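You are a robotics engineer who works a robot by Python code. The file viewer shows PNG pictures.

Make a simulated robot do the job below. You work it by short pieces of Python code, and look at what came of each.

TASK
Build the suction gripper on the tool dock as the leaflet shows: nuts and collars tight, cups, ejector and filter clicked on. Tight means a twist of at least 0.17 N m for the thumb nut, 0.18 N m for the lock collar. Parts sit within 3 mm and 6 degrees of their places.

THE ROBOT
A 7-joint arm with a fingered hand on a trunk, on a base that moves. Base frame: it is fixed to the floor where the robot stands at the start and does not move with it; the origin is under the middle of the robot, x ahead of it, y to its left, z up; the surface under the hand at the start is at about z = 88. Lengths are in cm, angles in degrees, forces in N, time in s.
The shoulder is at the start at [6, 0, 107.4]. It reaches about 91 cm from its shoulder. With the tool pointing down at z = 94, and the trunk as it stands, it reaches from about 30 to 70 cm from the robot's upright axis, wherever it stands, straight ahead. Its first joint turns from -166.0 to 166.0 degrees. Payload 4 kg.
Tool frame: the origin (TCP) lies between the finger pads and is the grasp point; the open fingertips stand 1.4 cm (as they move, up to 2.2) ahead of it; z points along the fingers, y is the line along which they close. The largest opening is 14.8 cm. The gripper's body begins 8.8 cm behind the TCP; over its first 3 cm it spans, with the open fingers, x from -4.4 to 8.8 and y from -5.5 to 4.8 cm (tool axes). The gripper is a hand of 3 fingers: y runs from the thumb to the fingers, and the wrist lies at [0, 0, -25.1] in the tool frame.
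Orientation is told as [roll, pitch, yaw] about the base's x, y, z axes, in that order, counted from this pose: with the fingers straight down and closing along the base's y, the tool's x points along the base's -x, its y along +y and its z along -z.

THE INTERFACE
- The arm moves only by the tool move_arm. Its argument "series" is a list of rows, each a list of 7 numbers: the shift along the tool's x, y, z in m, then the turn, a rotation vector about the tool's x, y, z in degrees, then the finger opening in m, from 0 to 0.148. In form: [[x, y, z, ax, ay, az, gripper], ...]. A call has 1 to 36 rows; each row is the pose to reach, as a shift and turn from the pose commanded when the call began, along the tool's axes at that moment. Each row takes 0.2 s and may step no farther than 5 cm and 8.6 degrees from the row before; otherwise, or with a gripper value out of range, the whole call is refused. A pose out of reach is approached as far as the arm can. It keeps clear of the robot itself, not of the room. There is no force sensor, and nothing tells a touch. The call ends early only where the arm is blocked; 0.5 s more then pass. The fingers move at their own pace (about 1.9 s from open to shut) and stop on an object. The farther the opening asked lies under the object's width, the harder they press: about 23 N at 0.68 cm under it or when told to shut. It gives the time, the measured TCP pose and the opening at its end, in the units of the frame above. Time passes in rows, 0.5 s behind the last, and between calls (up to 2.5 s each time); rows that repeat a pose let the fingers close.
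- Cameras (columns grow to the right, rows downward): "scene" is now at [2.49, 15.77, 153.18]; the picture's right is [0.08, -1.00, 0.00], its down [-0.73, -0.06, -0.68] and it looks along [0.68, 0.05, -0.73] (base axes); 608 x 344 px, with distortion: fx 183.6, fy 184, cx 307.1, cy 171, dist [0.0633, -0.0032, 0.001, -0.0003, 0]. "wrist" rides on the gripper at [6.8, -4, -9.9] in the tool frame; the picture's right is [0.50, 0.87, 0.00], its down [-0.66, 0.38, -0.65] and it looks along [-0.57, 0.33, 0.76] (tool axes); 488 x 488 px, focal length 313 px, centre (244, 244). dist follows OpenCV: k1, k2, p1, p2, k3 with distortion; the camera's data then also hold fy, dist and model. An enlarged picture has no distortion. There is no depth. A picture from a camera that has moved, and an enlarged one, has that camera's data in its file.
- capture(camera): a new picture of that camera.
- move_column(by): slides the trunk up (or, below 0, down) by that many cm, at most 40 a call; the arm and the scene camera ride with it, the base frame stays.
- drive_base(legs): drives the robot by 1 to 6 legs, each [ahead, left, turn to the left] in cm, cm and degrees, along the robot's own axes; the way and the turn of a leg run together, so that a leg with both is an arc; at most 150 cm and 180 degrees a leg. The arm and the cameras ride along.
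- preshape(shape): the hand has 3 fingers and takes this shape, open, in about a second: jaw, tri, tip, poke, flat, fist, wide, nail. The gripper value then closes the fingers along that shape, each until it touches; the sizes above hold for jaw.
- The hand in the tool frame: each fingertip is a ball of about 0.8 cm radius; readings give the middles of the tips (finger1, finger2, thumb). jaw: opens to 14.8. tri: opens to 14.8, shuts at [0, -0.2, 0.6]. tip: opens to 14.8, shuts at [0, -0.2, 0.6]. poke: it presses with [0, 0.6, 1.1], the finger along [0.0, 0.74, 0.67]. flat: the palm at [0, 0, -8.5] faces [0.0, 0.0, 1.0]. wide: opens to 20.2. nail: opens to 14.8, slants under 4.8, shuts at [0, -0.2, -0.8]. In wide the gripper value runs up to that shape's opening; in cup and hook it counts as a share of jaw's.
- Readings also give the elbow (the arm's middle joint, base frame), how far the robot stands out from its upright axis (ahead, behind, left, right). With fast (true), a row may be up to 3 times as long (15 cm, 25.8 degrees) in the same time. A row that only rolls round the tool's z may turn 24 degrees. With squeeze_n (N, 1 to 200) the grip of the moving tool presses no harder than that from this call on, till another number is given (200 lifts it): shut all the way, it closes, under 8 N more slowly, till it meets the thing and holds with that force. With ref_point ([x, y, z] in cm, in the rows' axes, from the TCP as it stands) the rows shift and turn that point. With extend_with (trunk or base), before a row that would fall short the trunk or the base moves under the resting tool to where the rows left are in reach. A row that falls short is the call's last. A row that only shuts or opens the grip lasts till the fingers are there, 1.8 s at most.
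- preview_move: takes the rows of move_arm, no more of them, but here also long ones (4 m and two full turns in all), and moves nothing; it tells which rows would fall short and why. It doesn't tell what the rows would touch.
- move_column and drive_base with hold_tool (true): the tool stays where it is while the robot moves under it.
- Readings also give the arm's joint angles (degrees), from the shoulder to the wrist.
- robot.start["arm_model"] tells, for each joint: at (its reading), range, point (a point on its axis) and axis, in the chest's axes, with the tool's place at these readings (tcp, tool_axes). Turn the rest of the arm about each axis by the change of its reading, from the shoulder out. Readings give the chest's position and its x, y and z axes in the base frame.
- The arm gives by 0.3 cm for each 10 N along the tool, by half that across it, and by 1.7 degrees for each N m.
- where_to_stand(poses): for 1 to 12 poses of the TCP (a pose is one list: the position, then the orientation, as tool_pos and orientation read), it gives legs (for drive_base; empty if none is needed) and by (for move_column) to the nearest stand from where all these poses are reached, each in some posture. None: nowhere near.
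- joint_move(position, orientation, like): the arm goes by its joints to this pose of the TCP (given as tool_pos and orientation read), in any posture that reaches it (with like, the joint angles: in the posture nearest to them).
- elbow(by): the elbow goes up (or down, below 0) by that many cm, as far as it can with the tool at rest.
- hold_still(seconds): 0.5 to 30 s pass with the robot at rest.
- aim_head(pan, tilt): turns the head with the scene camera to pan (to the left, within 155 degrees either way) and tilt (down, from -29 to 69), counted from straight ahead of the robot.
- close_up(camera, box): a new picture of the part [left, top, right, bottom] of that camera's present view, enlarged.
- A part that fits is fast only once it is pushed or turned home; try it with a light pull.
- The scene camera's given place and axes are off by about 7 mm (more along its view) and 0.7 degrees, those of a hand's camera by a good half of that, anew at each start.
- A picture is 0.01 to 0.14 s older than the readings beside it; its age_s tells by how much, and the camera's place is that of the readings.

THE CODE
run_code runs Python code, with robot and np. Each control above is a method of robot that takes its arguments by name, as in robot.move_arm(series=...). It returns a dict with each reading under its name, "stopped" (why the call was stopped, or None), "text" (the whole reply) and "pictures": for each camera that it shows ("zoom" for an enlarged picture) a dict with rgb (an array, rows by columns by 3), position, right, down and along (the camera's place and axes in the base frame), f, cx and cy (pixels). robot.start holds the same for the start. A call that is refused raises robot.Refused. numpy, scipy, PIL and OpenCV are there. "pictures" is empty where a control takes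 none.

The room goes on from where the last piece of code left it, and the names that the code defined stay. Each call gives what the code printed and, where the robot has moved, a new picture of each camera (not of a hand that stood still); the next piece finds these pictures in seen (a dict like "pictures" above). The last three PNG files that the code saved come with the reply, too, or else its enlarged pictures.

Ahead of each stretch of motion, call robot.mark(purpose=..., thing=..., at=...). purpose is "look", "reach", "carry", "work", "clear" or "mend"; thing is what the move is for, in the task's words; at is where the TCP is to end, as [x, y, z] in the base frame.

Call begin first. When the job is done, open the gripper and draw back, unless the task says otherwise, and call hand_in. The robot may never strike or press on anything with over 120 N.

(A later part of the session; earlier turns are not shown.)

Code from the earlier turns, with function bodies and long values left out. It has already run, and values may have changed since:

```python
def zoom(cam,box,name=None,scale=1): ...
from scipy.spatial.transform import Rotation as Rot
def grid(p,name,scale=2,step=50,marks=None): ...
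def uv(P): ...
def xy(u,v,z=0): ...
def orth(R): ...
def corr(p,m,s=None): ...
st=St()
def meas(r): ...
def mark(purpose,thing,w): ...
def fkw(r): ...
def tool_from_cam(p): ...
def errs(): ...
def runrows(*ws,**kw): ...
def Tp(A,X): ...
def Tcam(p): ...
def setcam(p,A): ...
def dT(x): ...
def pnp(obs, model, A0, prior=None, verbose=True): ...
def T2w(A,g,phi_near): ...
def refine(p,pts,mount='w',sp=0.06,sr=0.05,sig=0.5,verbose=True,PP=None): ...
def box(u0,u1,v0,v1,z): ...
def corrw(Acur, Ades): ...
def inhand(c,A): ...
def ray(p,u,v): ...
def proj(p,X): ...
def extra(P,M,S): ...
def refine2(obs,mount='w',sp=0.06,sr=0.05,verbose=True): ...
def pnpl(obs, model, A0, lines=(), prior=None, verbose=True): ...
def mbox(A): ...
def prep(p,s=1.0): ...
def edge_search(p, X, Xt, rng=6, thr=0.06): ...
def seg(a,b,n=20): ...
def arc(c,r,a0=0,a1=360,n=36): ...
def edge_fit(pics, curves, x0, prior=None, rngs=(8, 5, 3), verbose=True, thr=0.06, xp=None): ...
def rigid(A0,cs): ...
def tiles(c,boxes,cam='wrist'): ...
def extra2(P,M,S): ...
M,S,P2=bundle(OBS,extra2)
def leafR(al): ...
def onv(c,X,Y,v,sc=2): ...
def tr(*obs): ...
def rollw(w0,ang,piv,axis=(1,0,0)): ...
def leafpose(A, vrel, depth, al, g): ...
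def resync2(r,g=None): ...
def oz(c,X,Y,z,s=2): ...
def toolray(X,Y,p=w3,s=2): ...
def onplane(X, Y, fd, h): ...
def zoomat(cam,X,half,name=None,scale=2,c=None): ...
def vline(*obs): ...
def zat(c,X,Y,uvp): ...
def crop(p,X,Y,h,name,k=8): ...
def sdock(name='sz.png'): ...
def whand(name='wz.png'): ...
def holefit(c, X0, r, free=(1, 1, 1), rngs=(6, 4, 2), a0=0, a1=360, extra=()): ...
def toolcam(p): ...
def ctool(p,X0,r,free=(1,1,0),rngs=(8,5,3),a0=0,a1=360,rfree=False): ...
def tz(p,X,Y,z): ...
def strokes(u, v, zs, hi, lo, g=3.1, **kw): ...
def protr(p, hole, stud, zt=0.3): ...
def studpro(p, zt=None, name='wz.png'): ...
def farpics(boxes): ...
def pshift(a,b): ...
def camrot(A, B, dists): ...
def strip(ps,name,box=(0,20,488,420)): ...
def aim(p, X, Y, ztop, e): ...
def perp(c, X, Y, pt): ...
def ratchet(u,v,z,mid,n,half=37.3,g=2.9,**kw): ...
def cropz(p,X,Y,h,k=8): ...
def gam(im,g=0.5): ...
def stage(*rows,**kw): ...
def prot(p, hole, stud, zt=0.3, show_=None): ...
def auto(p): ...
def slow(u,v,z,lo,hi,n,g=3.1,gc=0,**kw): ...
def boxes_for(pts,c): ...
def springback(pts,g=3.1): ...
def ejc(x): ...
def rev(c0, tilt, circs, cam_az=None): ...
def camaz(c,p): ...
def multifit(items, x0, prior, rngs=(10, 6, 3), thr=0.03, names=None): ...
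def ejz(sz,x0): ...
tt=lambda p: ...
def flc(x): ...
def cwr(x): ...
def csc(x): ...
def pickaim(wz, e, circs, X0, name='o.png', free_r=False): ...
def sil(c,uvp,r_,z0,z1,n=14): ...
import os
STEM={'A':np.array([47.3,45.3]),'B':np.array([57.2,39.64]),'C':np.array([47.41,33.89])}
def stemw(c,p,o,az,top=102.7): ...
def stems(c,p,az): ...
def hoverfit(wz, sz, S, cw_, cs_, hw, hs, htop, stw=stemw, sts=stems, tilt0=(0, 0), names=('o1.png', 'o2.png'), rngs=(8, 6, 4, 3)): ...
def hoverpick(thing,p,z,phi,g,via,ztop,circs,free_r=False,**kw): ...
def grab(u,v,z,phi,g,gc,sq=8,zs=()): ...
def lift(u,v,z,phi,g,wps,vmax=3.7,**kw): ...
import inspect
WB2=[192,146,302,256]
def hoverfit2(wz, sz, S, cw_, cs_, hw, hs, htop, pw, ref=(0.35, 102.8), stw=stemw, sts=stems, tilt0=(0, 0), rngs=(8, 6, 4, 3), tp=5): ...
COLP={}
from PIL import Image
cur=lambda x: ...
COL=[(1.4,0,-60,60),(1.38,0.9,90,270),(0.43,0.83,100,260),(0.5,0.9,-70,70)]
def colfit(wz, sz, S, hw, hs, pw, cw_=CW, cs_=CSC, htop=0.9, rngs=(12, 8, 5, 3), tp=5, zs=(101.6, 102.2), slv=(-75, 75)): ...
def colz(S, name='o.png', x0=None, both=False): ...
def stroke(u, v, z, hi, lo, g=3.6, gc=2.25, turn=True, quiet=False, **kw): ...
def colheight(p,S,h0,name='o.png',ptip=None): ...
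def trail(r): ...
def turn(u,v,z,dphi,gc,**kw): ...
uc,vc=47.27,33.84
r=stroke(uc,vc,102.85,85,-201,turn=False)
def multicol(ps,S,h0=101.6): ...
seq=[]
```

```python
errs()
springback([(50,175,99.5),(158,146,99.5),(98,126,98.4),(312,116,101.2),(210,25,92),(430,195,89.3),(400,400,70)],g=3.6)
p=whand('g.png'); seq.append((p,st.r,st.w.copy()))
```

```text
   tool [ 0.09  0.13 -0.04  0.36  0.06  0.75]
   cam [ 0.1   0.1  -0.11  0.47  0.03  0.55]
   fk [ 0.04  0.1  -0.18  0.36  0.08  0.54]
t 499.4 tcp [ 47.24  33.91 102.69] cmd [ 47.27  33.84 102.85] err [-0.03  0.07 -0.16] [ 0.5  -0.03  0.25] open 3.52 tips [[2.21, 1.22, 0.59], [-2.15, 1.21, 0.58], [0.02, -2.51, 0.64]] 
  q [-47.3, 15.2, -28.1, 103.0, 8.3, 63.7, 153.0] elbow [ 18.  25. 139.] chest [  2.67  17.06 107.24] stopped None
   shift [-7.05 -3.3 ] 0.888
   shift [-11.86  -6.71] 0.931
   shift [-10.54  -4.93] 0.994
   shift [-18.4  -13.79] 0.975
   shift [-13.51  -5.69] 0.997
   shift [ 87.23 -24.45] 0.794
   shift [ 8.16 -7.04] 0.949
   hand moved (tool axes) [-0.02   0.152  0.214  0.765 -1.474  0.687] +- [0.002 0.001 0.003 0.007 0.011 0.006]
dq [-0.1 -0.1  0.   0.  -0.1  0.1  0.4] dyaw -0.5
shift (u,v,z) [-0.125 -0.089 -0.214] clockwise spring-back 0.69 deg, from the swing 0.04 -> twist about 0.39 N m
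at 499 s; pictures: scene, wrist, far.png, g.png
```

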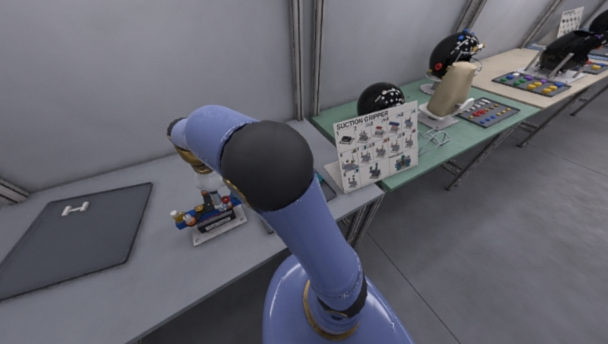

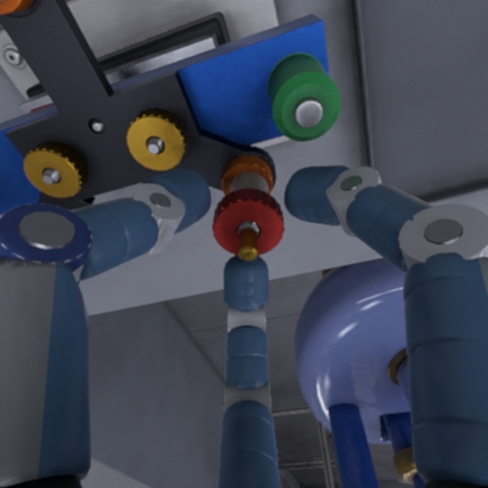

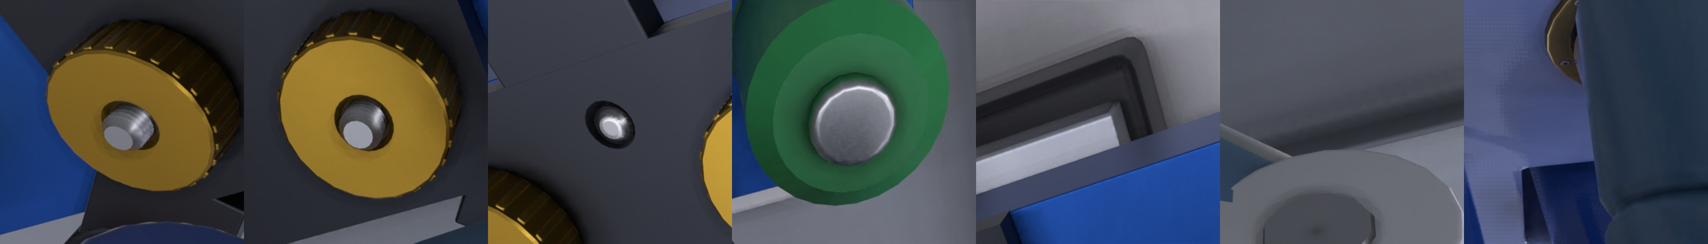

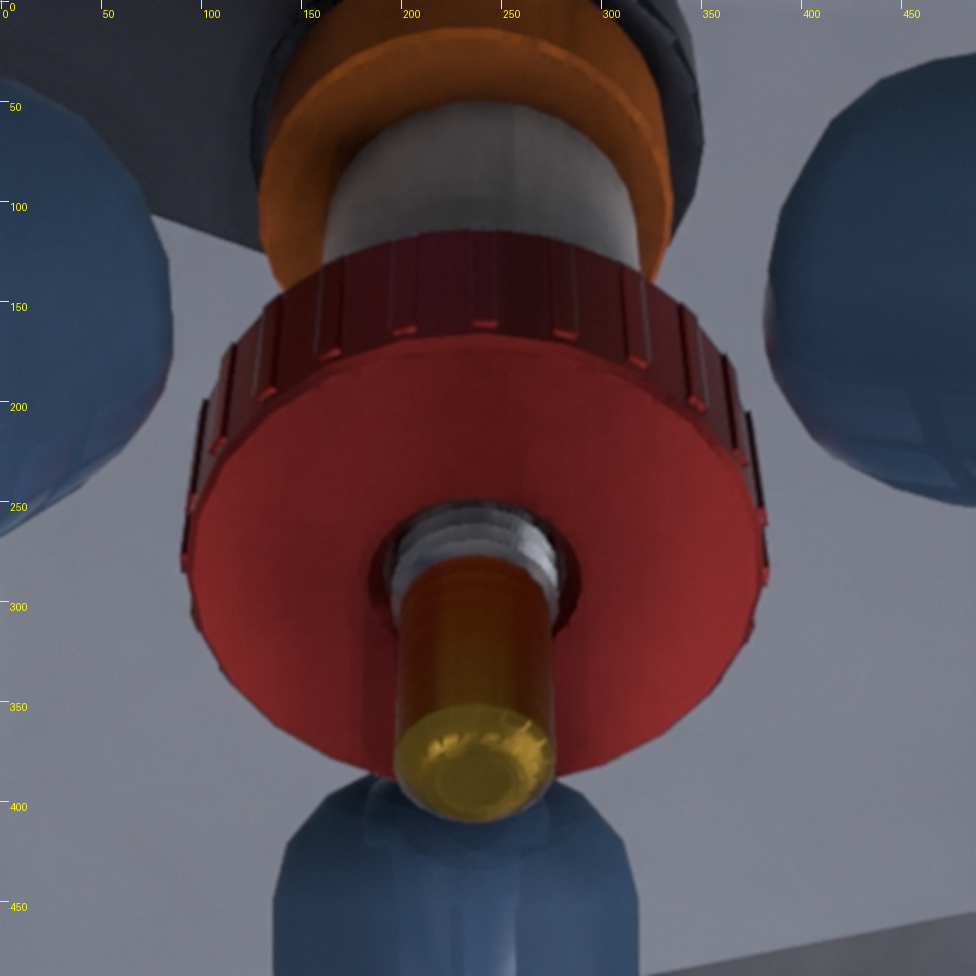

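```python
def camrot2(A,shifts,dists):
    Jm=[];y=[]
    for a,s,D in zip(A,shifts,dists):
        c=toolcam(a); o,d=ray(c,243.5,243.5); X=o+d/np.linalg.norm(d)*D
        p0=np.ravel(proj(c,X)); J=np.array([(np.ravel(proj(c,Tp(np.linalg.inv(dT(e*1e-3)),X)))-p0)/1e-3 for e in np.eye(6)]).T
        Jm.append(J/0.3); y.append(np.array(s)/0.3)
    Jm.append(np.diag([1/.1]*3+[1/.3]*2+[1/3.])); y.append(np.zeros(6))
    Jm=np.vstack(Jm); y=np.concatenate(y); x=np.linalg.lstsq(Jm,y,rcond=None)[0]; sd=np.sqrt(np.diag(np.linalg.inv(Jm.T@Jm)))
    print('   hand moved (tool axes)',x.round(3),'+-',sd.round(3),'res',((Jm@x-y)*.3)[:-6].round(1)); return x
c=corr(robot.capture(camera='wrist')['pictures']['wrist'],M['w'])
pts=[(50,175,99.5),(158,146,99.5),(98,126,98.4),(312,116,101.2),(210,25,92)]
bs,ds=boxes_for(pts,c); A=farpics(bs)
sh=[(-7.05,-3.3),(-11.86,-6.71),(-10.54,-4.93),(-18.4,-13.79),(-13.51,-5.69)]
x=camrot2(A,sh,ds); x=camrot2(A[1:],sh[1:],ds[1:])
Image.fromarray(np.zeros((4,4,3),np.uint8)).save('x.png')
```

```text
hand moved (tool axes) [ 0.007  0.085 -0.086 -0.145  0.032  0.279] +- [0.002 0.002 0.005 0.026 0.019 0.016] res [-0.3 -0.1  0.3 -0.4  0.1  0.6 -0.1  0.   0.1 -0.1]
   hand moved (tool axes) [ 0.006  0.086 -0.084 -0.145  0.047  0.258] +- [0.002 0.002 0.006 0.026 0.021 0.021] res [ 0.1 -0.5 -0.2  0.4 -0.   0.1  0.1 -0. ]
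at 499 s; pictures: none, as the robot has not moved
```

```python
def lag():
    p=robot.capture(camera='wrist')['pictures']['wrist']; out=[]
    for a,R in (meas(st.r),tool_from_cam(p),fkw(st.r)): out.append(Rot.from_matrix(orth(R)@st.R.T).as_rotvec(degrees=True)[2])
    print('    lag',np.round(out,2),'mean %.2f'%np.mean(out)); return np.mean(out)
lag()
seq=[]
runrows((uc,vc,102.85,-204,3.6),(uc,vc,102.85,-182,3.6),quiet=True); seq.append((whand(None),st.r,st.w.copy())); lag()
stage((uc,vc,102.85,-182,0),squeeze_n=32); print(trail(st.r).round(1)); lag()
for i in range(3):
    turn(uc,vc,102.85,8,0)
    if lag()>0.85: break
strip([s[0] for s in seq],'seq.png')
```

```text
lag [0.25 0.26 0.29] mean 0.27
    lag [0.15 0.19 0.11] mean 0.15
phi -182.0 err [ 0.03  0.17 -0.11] yaw -0.25 open 2.4 tips [[1.53, 0.91, 0.48], [-1.75, 1.03, 0.49], [0.03, -1.84, 0.47]] q [-41.4, 14.9, -21.1, 102.6, 6.1, 63.8, 110.3]
[-0.7  0.5 -0.9]
    lag [-0.25 -0.24 -0.13] mean -0.21
phi -190.0 err [-0.02  0.2  -0.14] yaw -0.05 open 2.33 tips [[1.72, 0.77, 0.48], [-1.47, 1.03, 0.51], [-0.05, -1.69, 0.44]] q [-42.3, 14.9, -22.1, 102.7, 6.5, 63.7, 117.9]
    trail [5.9 5.  1.7] mean 4.2
    lag [-0.05 -0.1   0.01] mean -0.05
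phi -198.0 err [-0.02  0.17 -0.14] yaw 0.55 open 2.38 tips [[1.8, 0.56, 0.45], [-1.45, 1.25, 0.49], [-0.05, -1.69, 0.44]] q [-43.0, 14.9, -23.1, 102.8, 6.9, 63.7, 124.9]
    trail [12.7 10.8  1.7] mean 8.4
    lag [0.55 0.64 0.57] mean 0.59
phi -206.0 err [ 0.02  0.18 -0.14] yaw 0.75 open 2.4 tips [[1.88, 0.69, 0.48], [-1.45, 1.25, 0.49], [-0.05, -1.69, 0.44]] q [-43.9, 15.0, -24.1, 102.8, 7.2, 63.7, 132.5]
    trail [ 9.8 10.8  1.7] mean 7.4
    lag [0.75 0.74 0.76] mean 0.75
at 503 s; pictures: scene, wrist, seq.png
```

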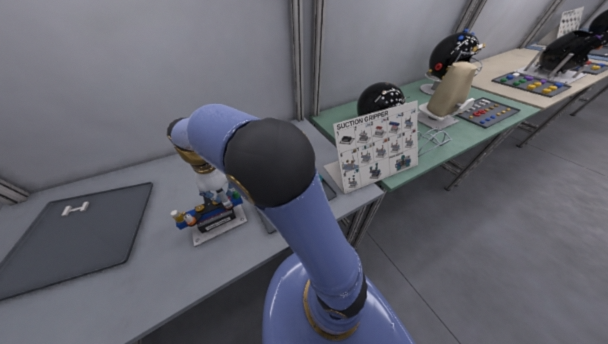

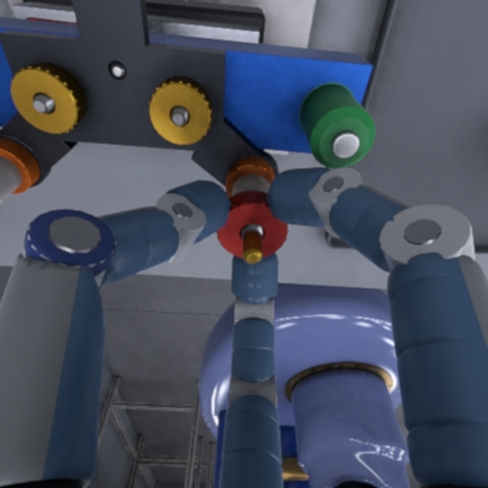

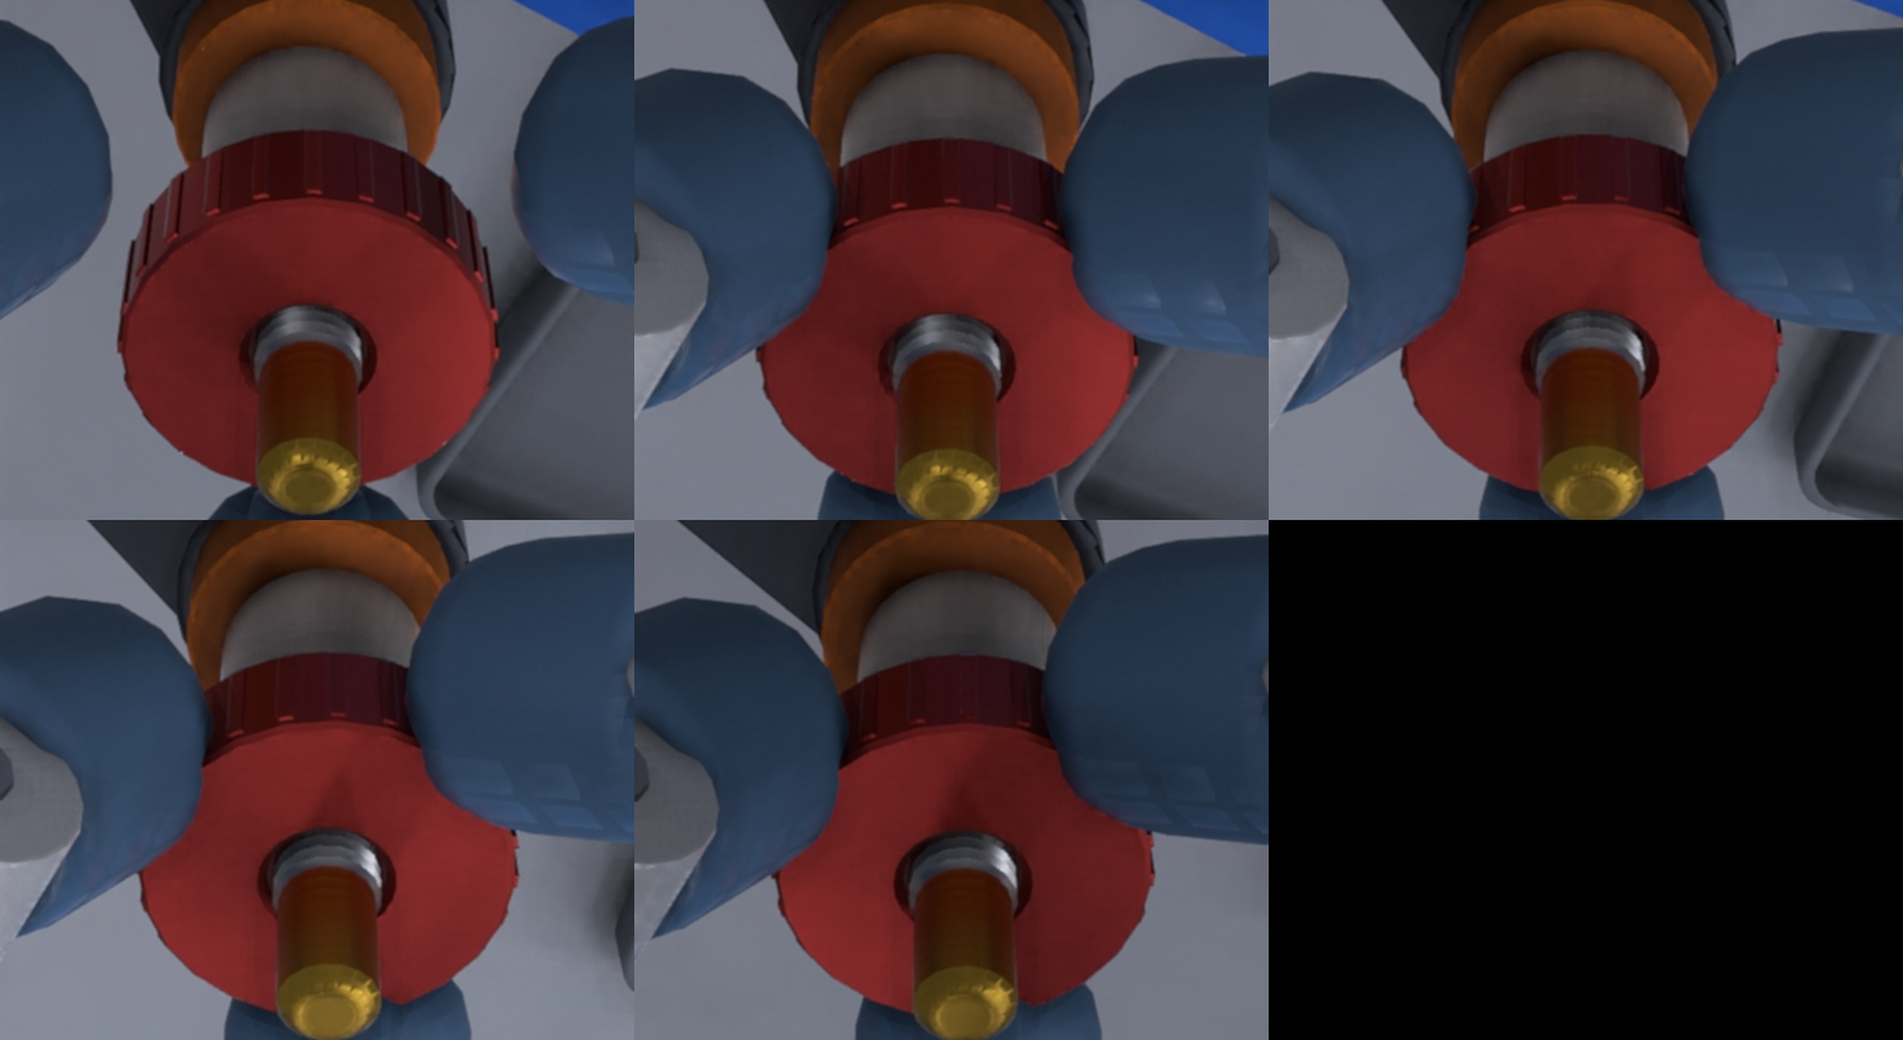

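```python
def springback(pts,g=3.6):
    c=corr(robot.capture(camera='wrist')['pictures']['wrist'],M['w']); bs,ds=boxes_for(pts,c)
    A=farpics(bs); r0=st.r; l0=lag(); w=list(st.w[:4])+[g]
    r=runrows(w,quiet=True); B=farpics(bs); l1=lag(); st.AB=(A,B,ds)
    S=[pshift(a,b) for a,b in zip(A,B)]; print('   ',[(s.round(1).tolist(),round(cc,2)) for s,cc in S])
    k=[i for i,(s,cc) in enumerate(S) if cc>0.9 and np.abs(s).max()<45]
    x=camrot2([A[i] for i in k],[S[i][0] for i in k],[ds[i] for i in k])
    d=uv(st.R@x[:3]); rel=st.w[:2]-np.array([8.6,17.2]); sw=np.degrees((rel[0]*d[1]-rel[1]*d[0])/(rel@rel))
    print('dq',(np.array(r['joint angles'])-r0['joint angles']).round(1),'by readings %.2f deg'%(l0-l1))
    print('shift (u,v,z)',d.round(3),'clockwise spring-back %.2f deg, from the swing %.2f'%(x[5],-sw),'-> twist about %.2f N m'%((x[5]+sw*0.7)/1.7))
    Image.fromarray(np.hstack([a['rgb'] for a in A])).resize((244*len(A),244)).save('far.png')
springback([(42,103,99.5),(180,105,99.5),(118,70,98.4),(338,112,101),(230,30,92),(152,430,10),(324,370,82)])
p=whand('g.png')
```

```text
lag [0.75 0.74 0.76] mean 0.75
    lag [0.15 0.25 0.08] mean 0.16
    [([-16.799999237060547, 12.800000190734863], 0.99), ([-24.100000381469727, 3.9000000953674316], 0.98), ([-23.399999618530273, 9.199999809265137], 0.98), ([-30.200000762939453, -6.699999809265137], 0.97), ([-24.700000762939453, 3.5999999046325684], 1.0), ([20.600000381469727, 1.2000000476837158], 0.98), ([11.5, -5.5], 1.0)]
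   hand moved (tool axes) [ 0.074  0.101 -0.059 -0.143  0.048  0.61 ] +- [0.001 0.001 0.003 0.011 0.007 0.006] res [-0.5  1.2 -0.2  0.2  0.1  0.6 -1.1 -0.5  2.8 -2.  -0.7  1.  -0.3 -0.5]
dq [ 0.1  0.  -0.2 -0.1  0.   0.1  0.4] by readings 0.59 deg
shift (u,v,z) [ 0.022 -0.123  0.059] clockwise spring-back 0.61 deg, from the swing 0.17 -> twist about 0.29 N m
at 505 s; pictures: scene, wrist, far.png, g.png
```

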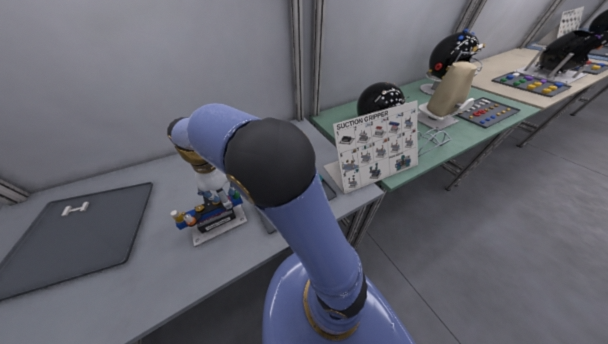

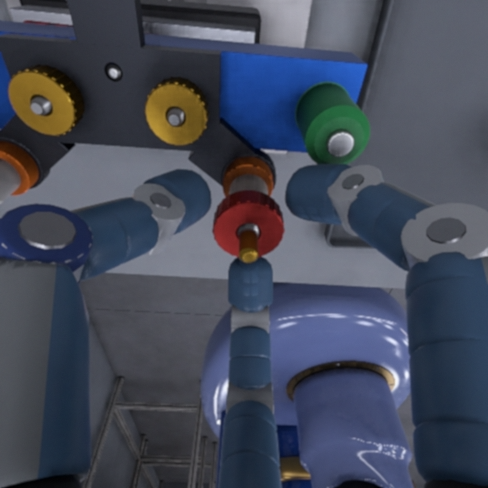

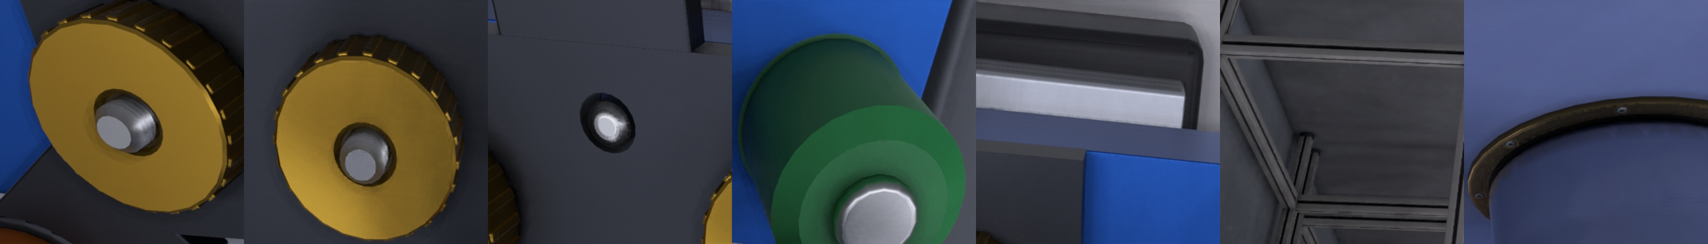

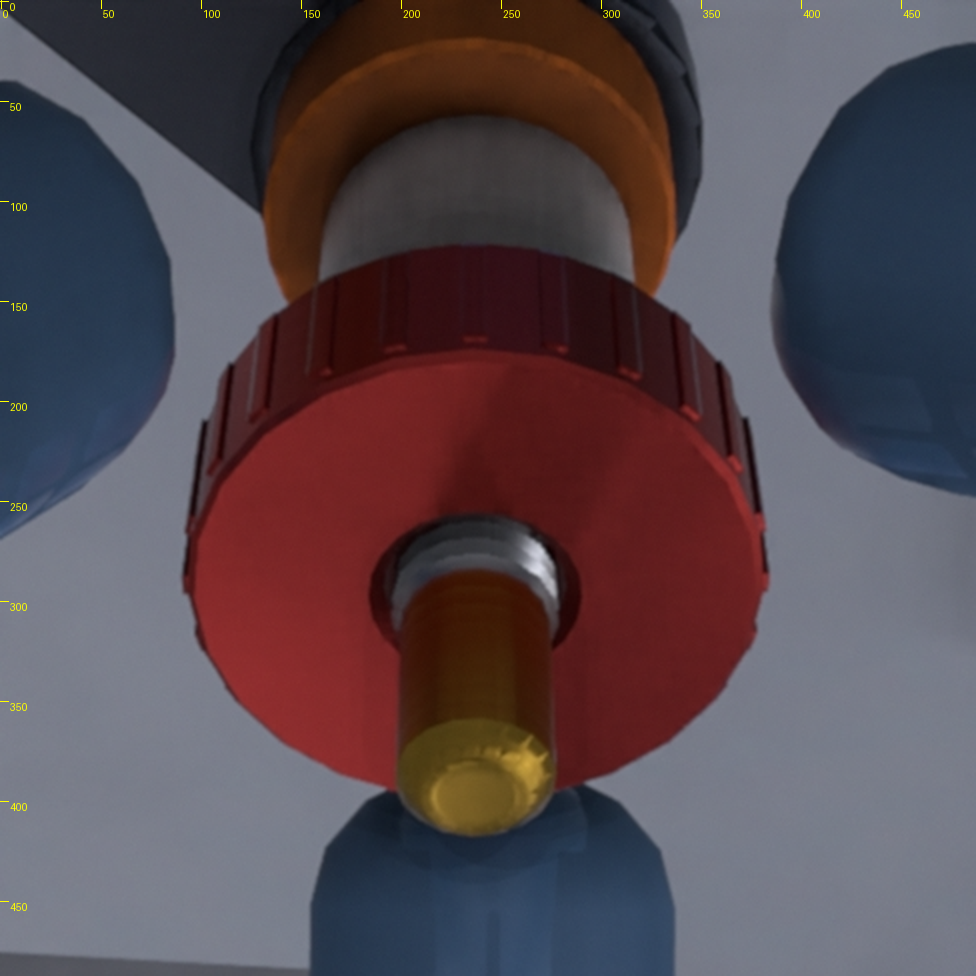

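```python
P=(COLP['3'][0]+.05,COLP['3'][1]-0.05)
mark('clear','lock collar',(uc,vc,106.3))
wz,e=hoverpick('lock collar',P,92.4,-60,3.7,[(uc,vc,105.3,-204,3.6),(48.8,31,107,-190,3.6),(55.5,17,104,-125,3.7),(61.8,4.6,97.5,-67,3.7)],89.6,COL,fast=True,wmax=13)
sdock('s.png')
print(pickaim(wz,e,COL,P))
```

```text
t 508.2 tcp [62.68  3.25 92.25] cmd [62.63  3.07 92.4 ] err [ 0.05  0.17 -0.15] [ 0.34  0.23 -0.15] open 3.76 tips [[2.27, 1.3, 0.67], [-2.36, 1.26, 0.64], [-0.02, -2.67, 0.56]] 
  q [9.7, 43.4, -7.8, 74.9, 6.2, 62.5, -48.4] elbow [ 34.  12. 129.] chest [  2.67  17.25 107.22] stopped None
   tool [ 0.05  0.17 -0.15  0.3   0.29 -0.15]
   cam [ 0.05  0.1  -0.19  0.29  0.21  0.06]
   fk [ 0.06  0.28 -0.19  0.25  0.35  0.04]
  fit n 74 inliers 60
  part [62.745  3.144  0.991  1.   ]
  in tool [-0.08  0.04  2.62] move [ 0.02 -0.06]
(np.float64(62.65041566774544), np.float64(3.0123794712362058))
at 508 s; pictures: scene, wrist, wf.png, s.png, o.png
```

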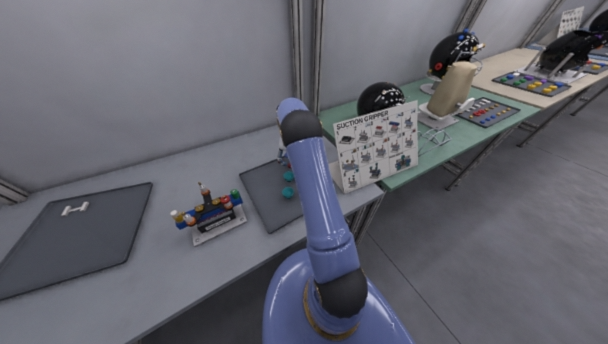

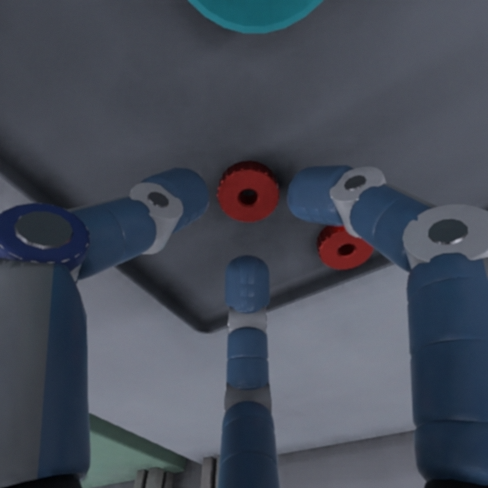

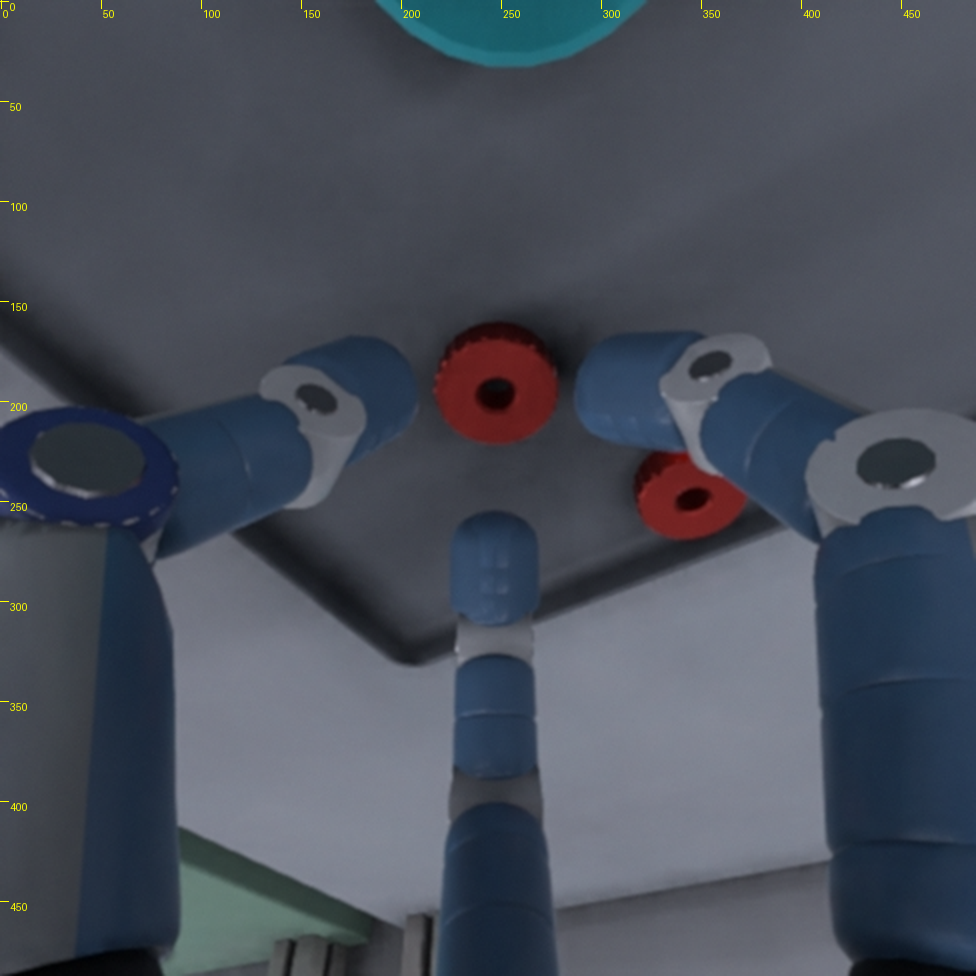

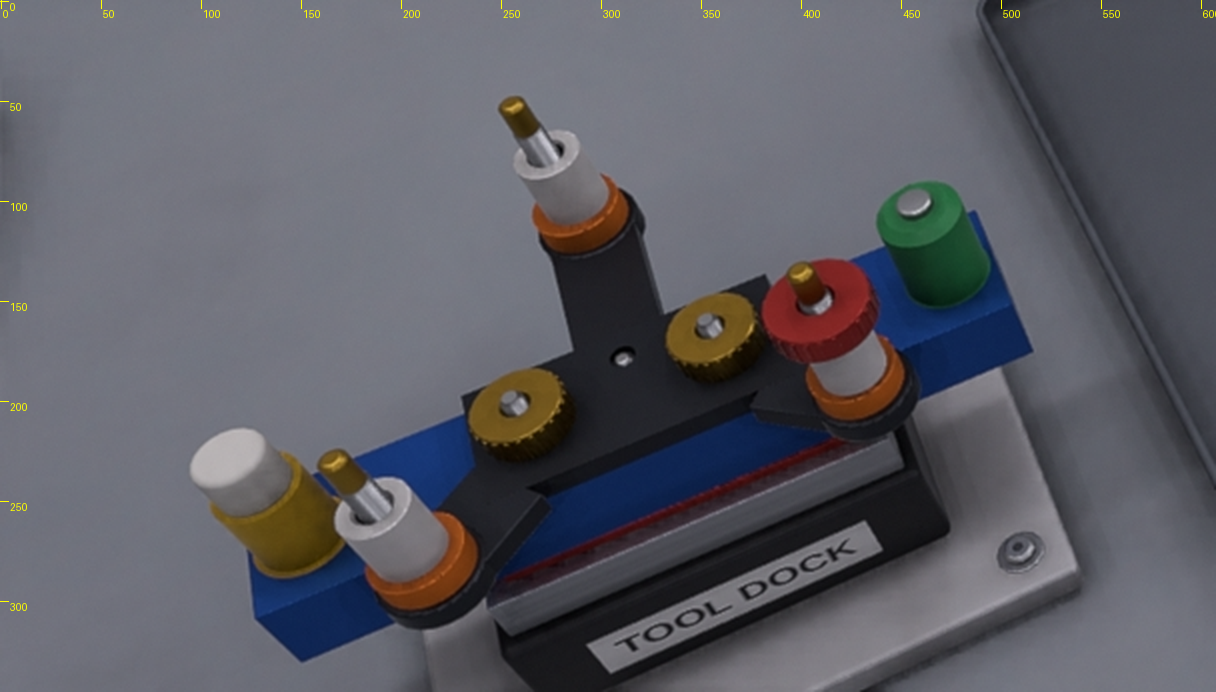

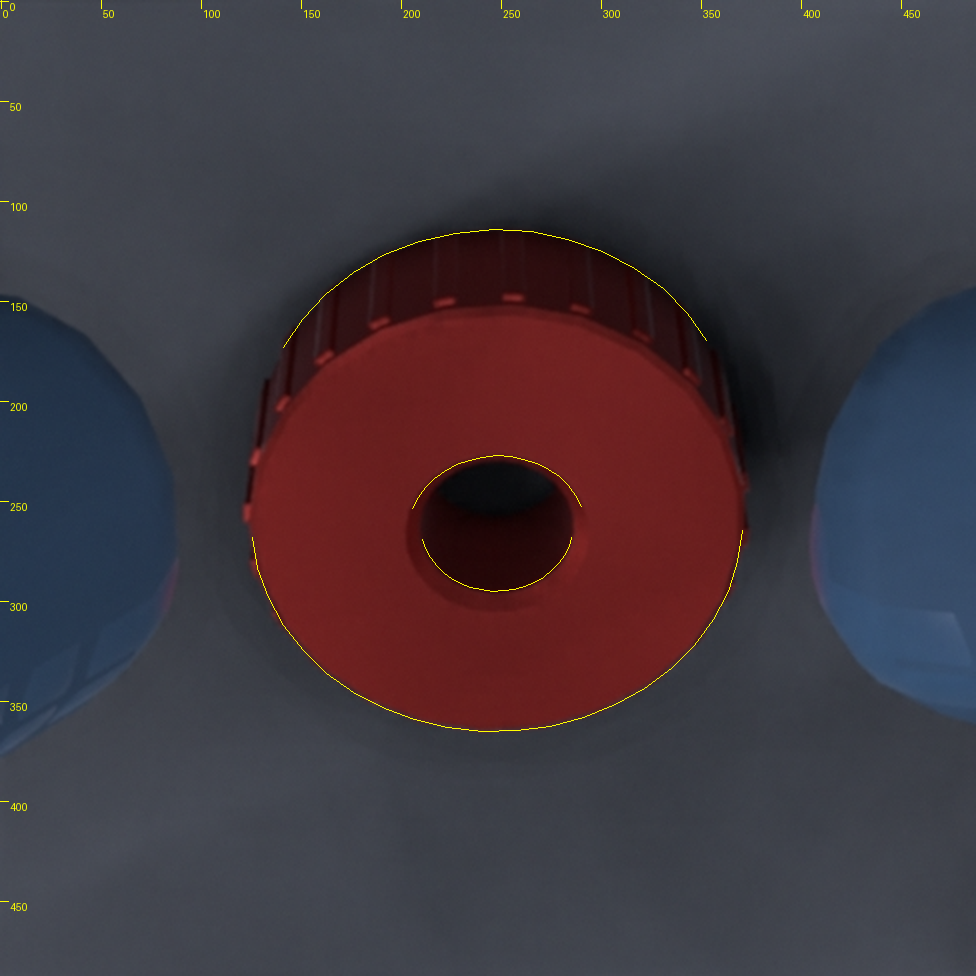

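```python
wf=corr(zoom('wrist',[0,0,488,488]),M['w'])
print('col2',oz(wf,693,499,89.6),'rim top edge',oz(wf,560,618,89.4),oz(wf,760,538,89.4),oz(wf,412,666,89.4),oz(wf,240,542,89.4))
wrim=zoom('wrist',[290,220,390,320]); grid(wrim,'rim.png',2); crim=corr(wrim,M['w'])
us,vs=62.68,3.03
mark('reach','lock collar',(us,vs,89.85))
wz=grab(us,vs,89.85,-60,3.7,2.3,8)
```

```text
col2 [67.98  6.   89.6 ] rim top edge [70.94  0.77 89.4 ] [70.51  7.13 89.4 ] [70.77 -4.77 89.4 ] [63.4  -5.51 89.4 ]
t 509.1 tcp [62.67  3.07 89.9 ] cmd [62.68  3.03 89.85] err [-0.01  0.04  0.05] [ 0.19  0.07 -0.05] open 3.77 tips [[2.27, 1.3, 0.67], [-2.36, 1.26, 0.64], [-0.02, -2.67, 0.56]] 
  q [9.9, 45.1, -7.5, 76.2, 6.3, 59.2, -48.5] elbow [ 34.  12. 129.] chest [  2.66  17.27 107.23] stopped None
t 510.0 tcp [62.73  3.17 89.85] cmd [62.68  3.03 89.85] err [0.05 0.14 0.  ] [ 0.19  0.07 -0.05] open 2.79 tips [[1.71, 1.02, 0.52], [-1.75, 0.99, 0.54], [0.0, -1.95, 0.55]] 
  q [9.9, 45.0, -7.5, 76.5, 6.4, 59.1, -48.5] elbow [ 34.  12. 128.] chest [  2.68  17.27 107.21] stopped None
at 510 s; pictures: scene, wrist, rim.png, g.png
```

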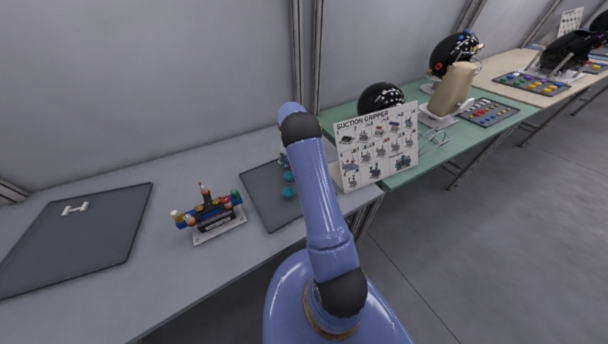

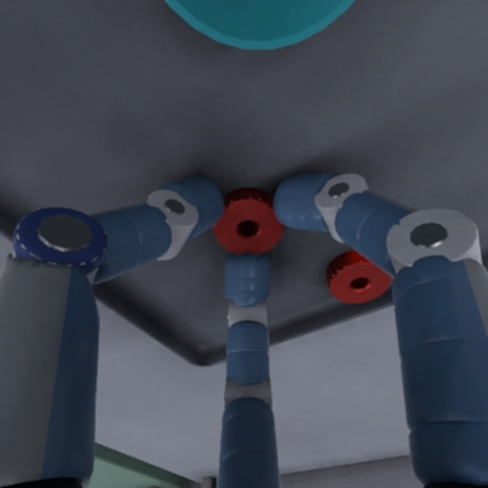

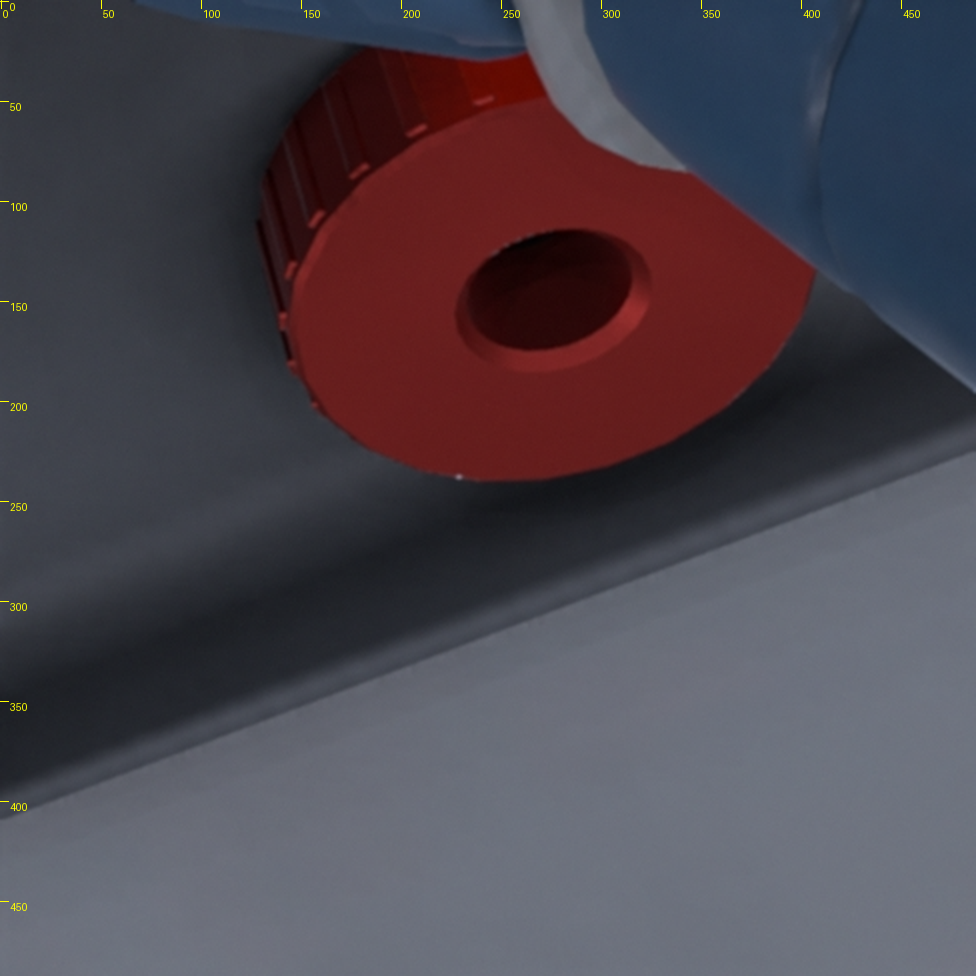

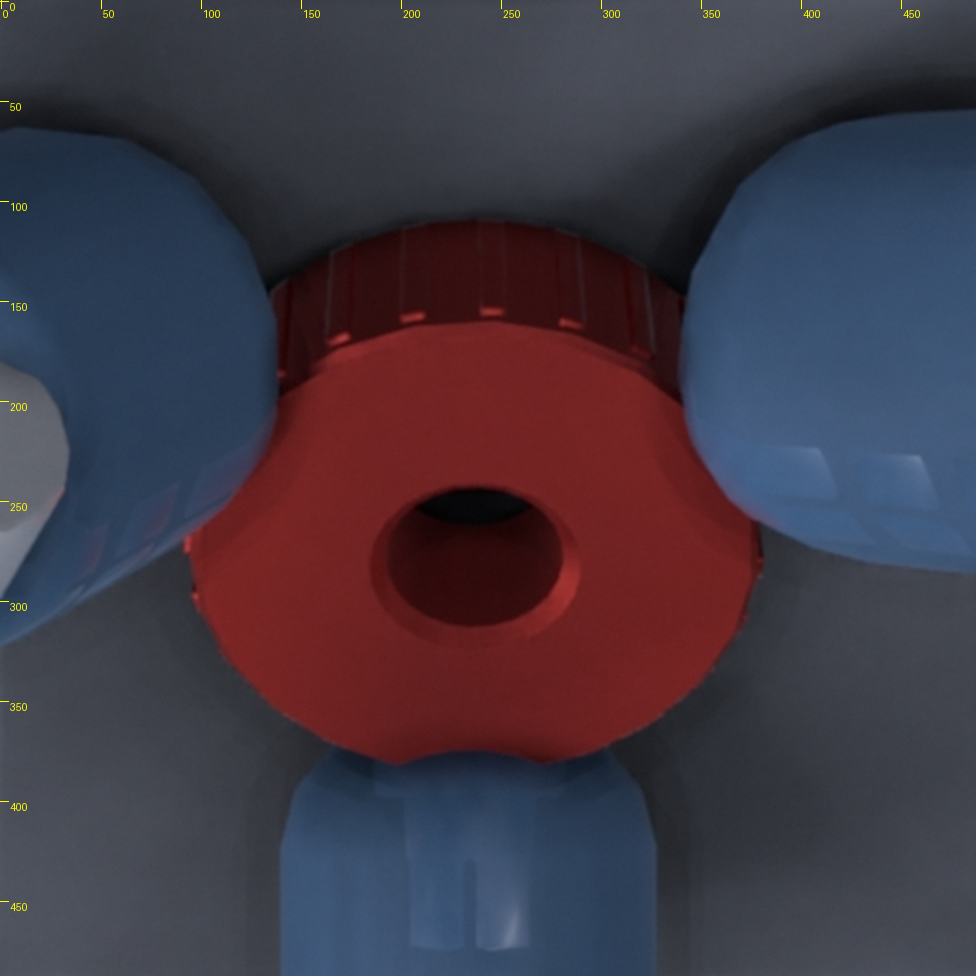

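```python
print('rim inner',oz(crim,600,575,89.4),oz(crim,200,725,89.4),'col2',oz(crim,553,301,89.6))
ub,vb=57.18,39.52
mark('carry','lock collar',(ub,vb,105.8))
r=lift(us,vs,89.85,-60,2.3,[(62.2,5.5,98.5,-48,2.3),(59.8,20,104.5,20,2.3),(57.6,35.5,106.9,88,2.3),(ub,vb,105.75,100,2.3)],vmax=3.7)
e=errs(); wz=zoom('wrist',WB2); grid(wz,'w.png',2); sz=zoomat('scene',xy(*STEM['B'],104.2),14,name='s.png'); sc=corr(sz,M['s'])
```

```text
rim inner [70.5   5.52 89.4 ] [70.58  2.97 89.4 ] col2 [68.08  5.97 89.6 ]
t 515.7 tcp [ 57.12  39.49 105.56] cmd [ 57.18  39.52 105.75] err [-0.06 -0.03 -0.19] [ 0.3   0.1  -0.05] open 2.75 tips [[1.71, 1.02, 0.52], [-1.75, 0.99, 0.54], [0.01, -1.89, 0.52]] 
  q [-8.0, 34.5, 28.1, 69.7, -15.5, 79.4, -155.4] elbow [ 30.  21. 133.] chest [  2.69  17.27 107.21] stopped None
   tool [-0.06 -0.03 -0.19  0.28  0.15 -0.05]
   cam [-0.12 -0.05 -0.05  0.28  0.11 -0.07]
   fk [ 0.01  0.17 -0.14  0.23  0.09 -0.02]
at 516 s; pictures: scene, wrist, w.png, s.png
```

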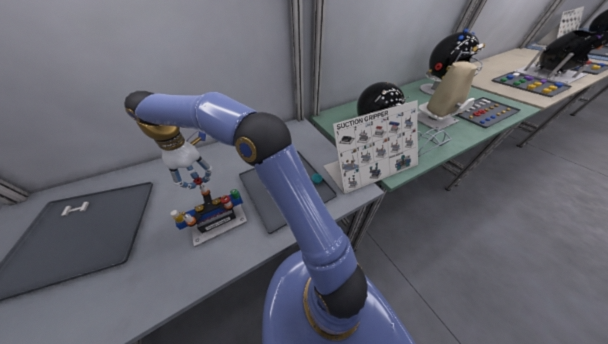

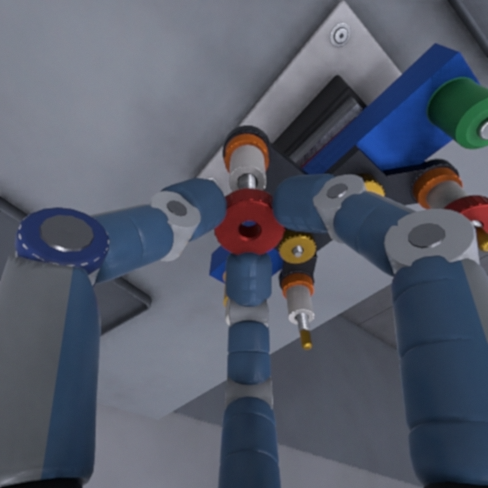

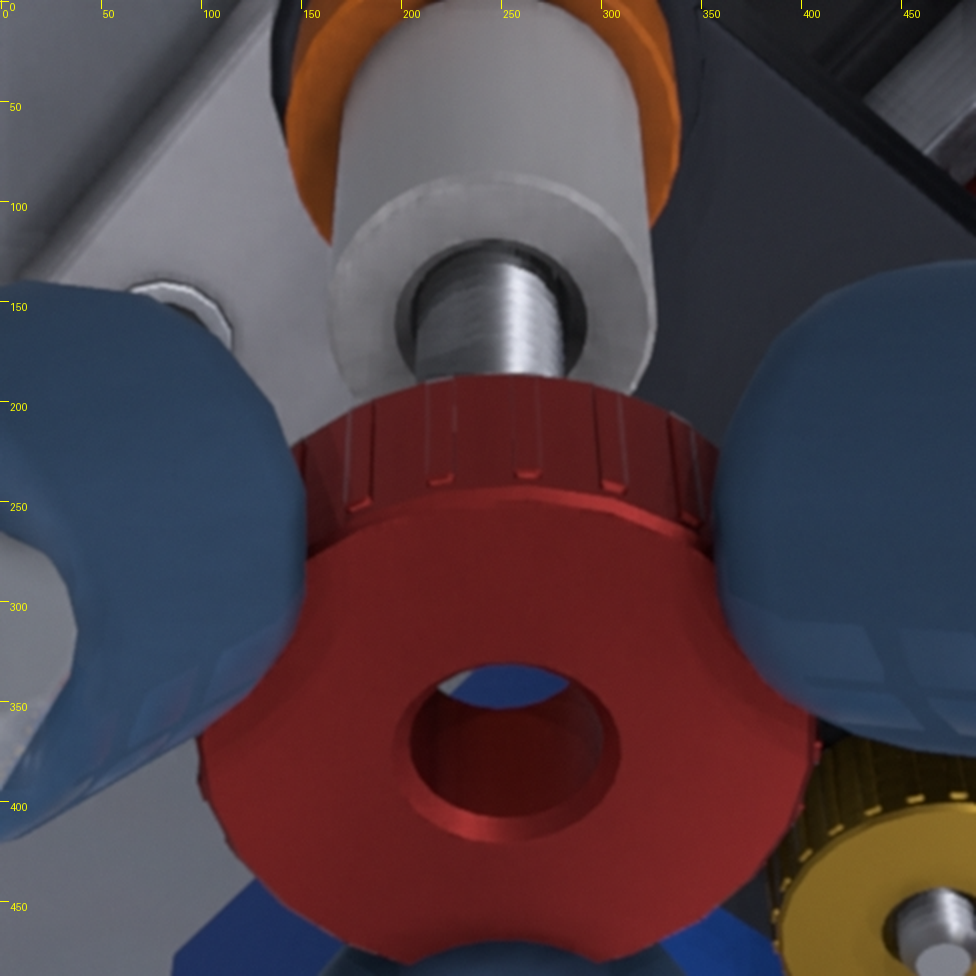

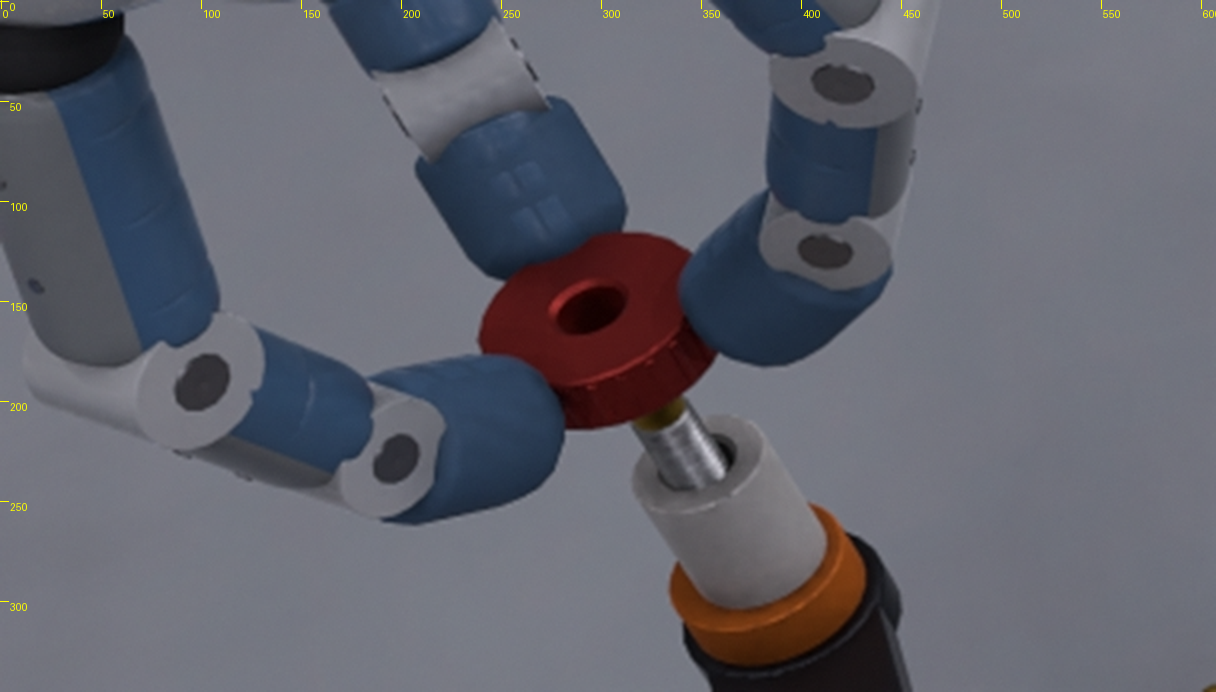

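```python
x=colfit(wz,sc,(57.35,39.6),(507,752),(588,306),(495,172))
```

```text
start [-0.35  0.04  0.18] [ 57.26  39.58 105.15] [0.01 0.01]
  fit n 286 inliers 213
  foot [ 57.25  39.57 104.23] lean [-1.9 -0.5] stem [57.33 39.57] wrist off [-0.23 -0.02  0.35] sleeve [  0.02  -0.04 101.56] | offset at foot [-0.08   0.006]
at 516 s; pictures: fit.png
```

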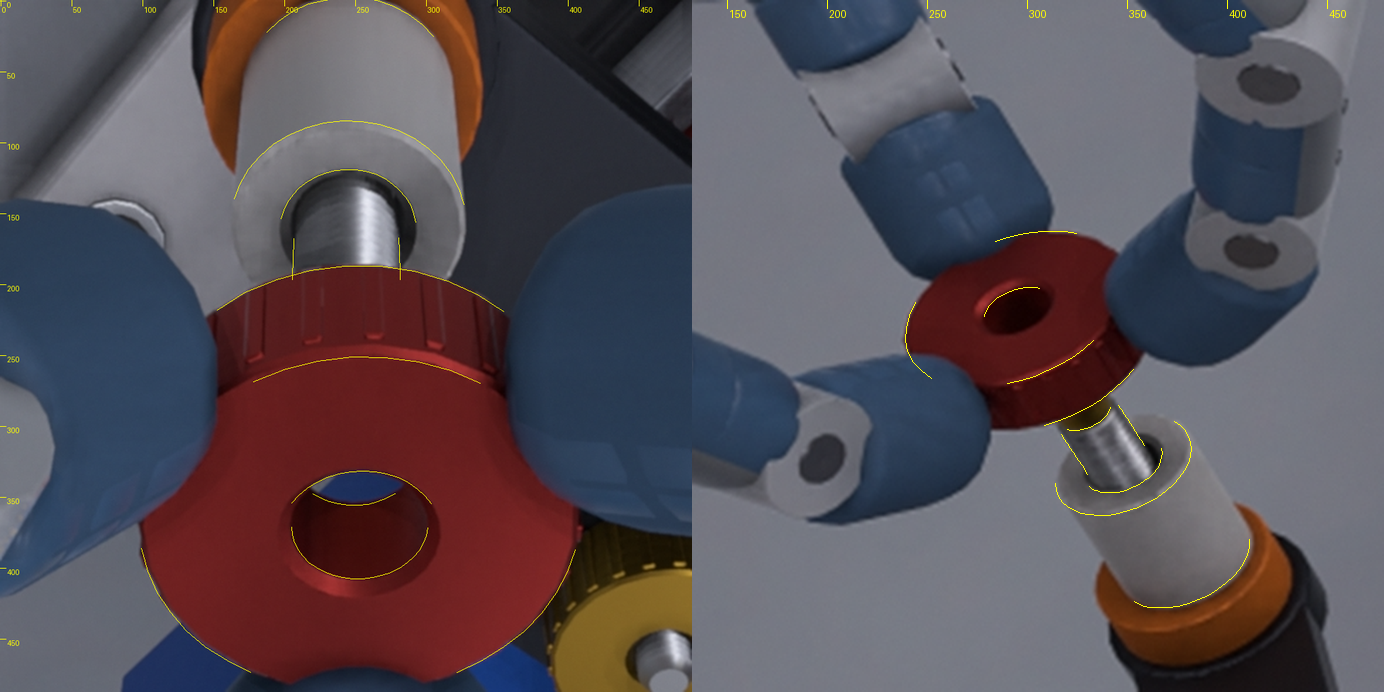

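```python
ub,vb=57.23,39.50
r=runrows(*[(ub,vb,z,100,2.3) for z in (105.45,105.1,104.7,104.2,103.75,103.4,103.15)])
wz=whand('g.png'); sz=zoomat('scene',xy(*STEM['B'],103.2),14,name='s.png')
```

```text
t 517.5 tcp [ 57.24  39.68 103.31] cmd [ 57.23  39.5  103.15] err [0.01 0.18 0.16] [ 0.3  -0.2  -0.25] open 2.54 tips [[1.47, 0.85, 0.39], [-1.63, 0.86, 0.49], [0.03, -1.8, 0.54]] 
  q [-7.7, 35.3, 27.9, 72.6, -15.9, 75.7, -154.8] elbow [ 30.  22. 133.] chest [  2.64  17.26 107.22] stopped None
at 518 s; pictures: scene, wrist, g.png, s.png
```

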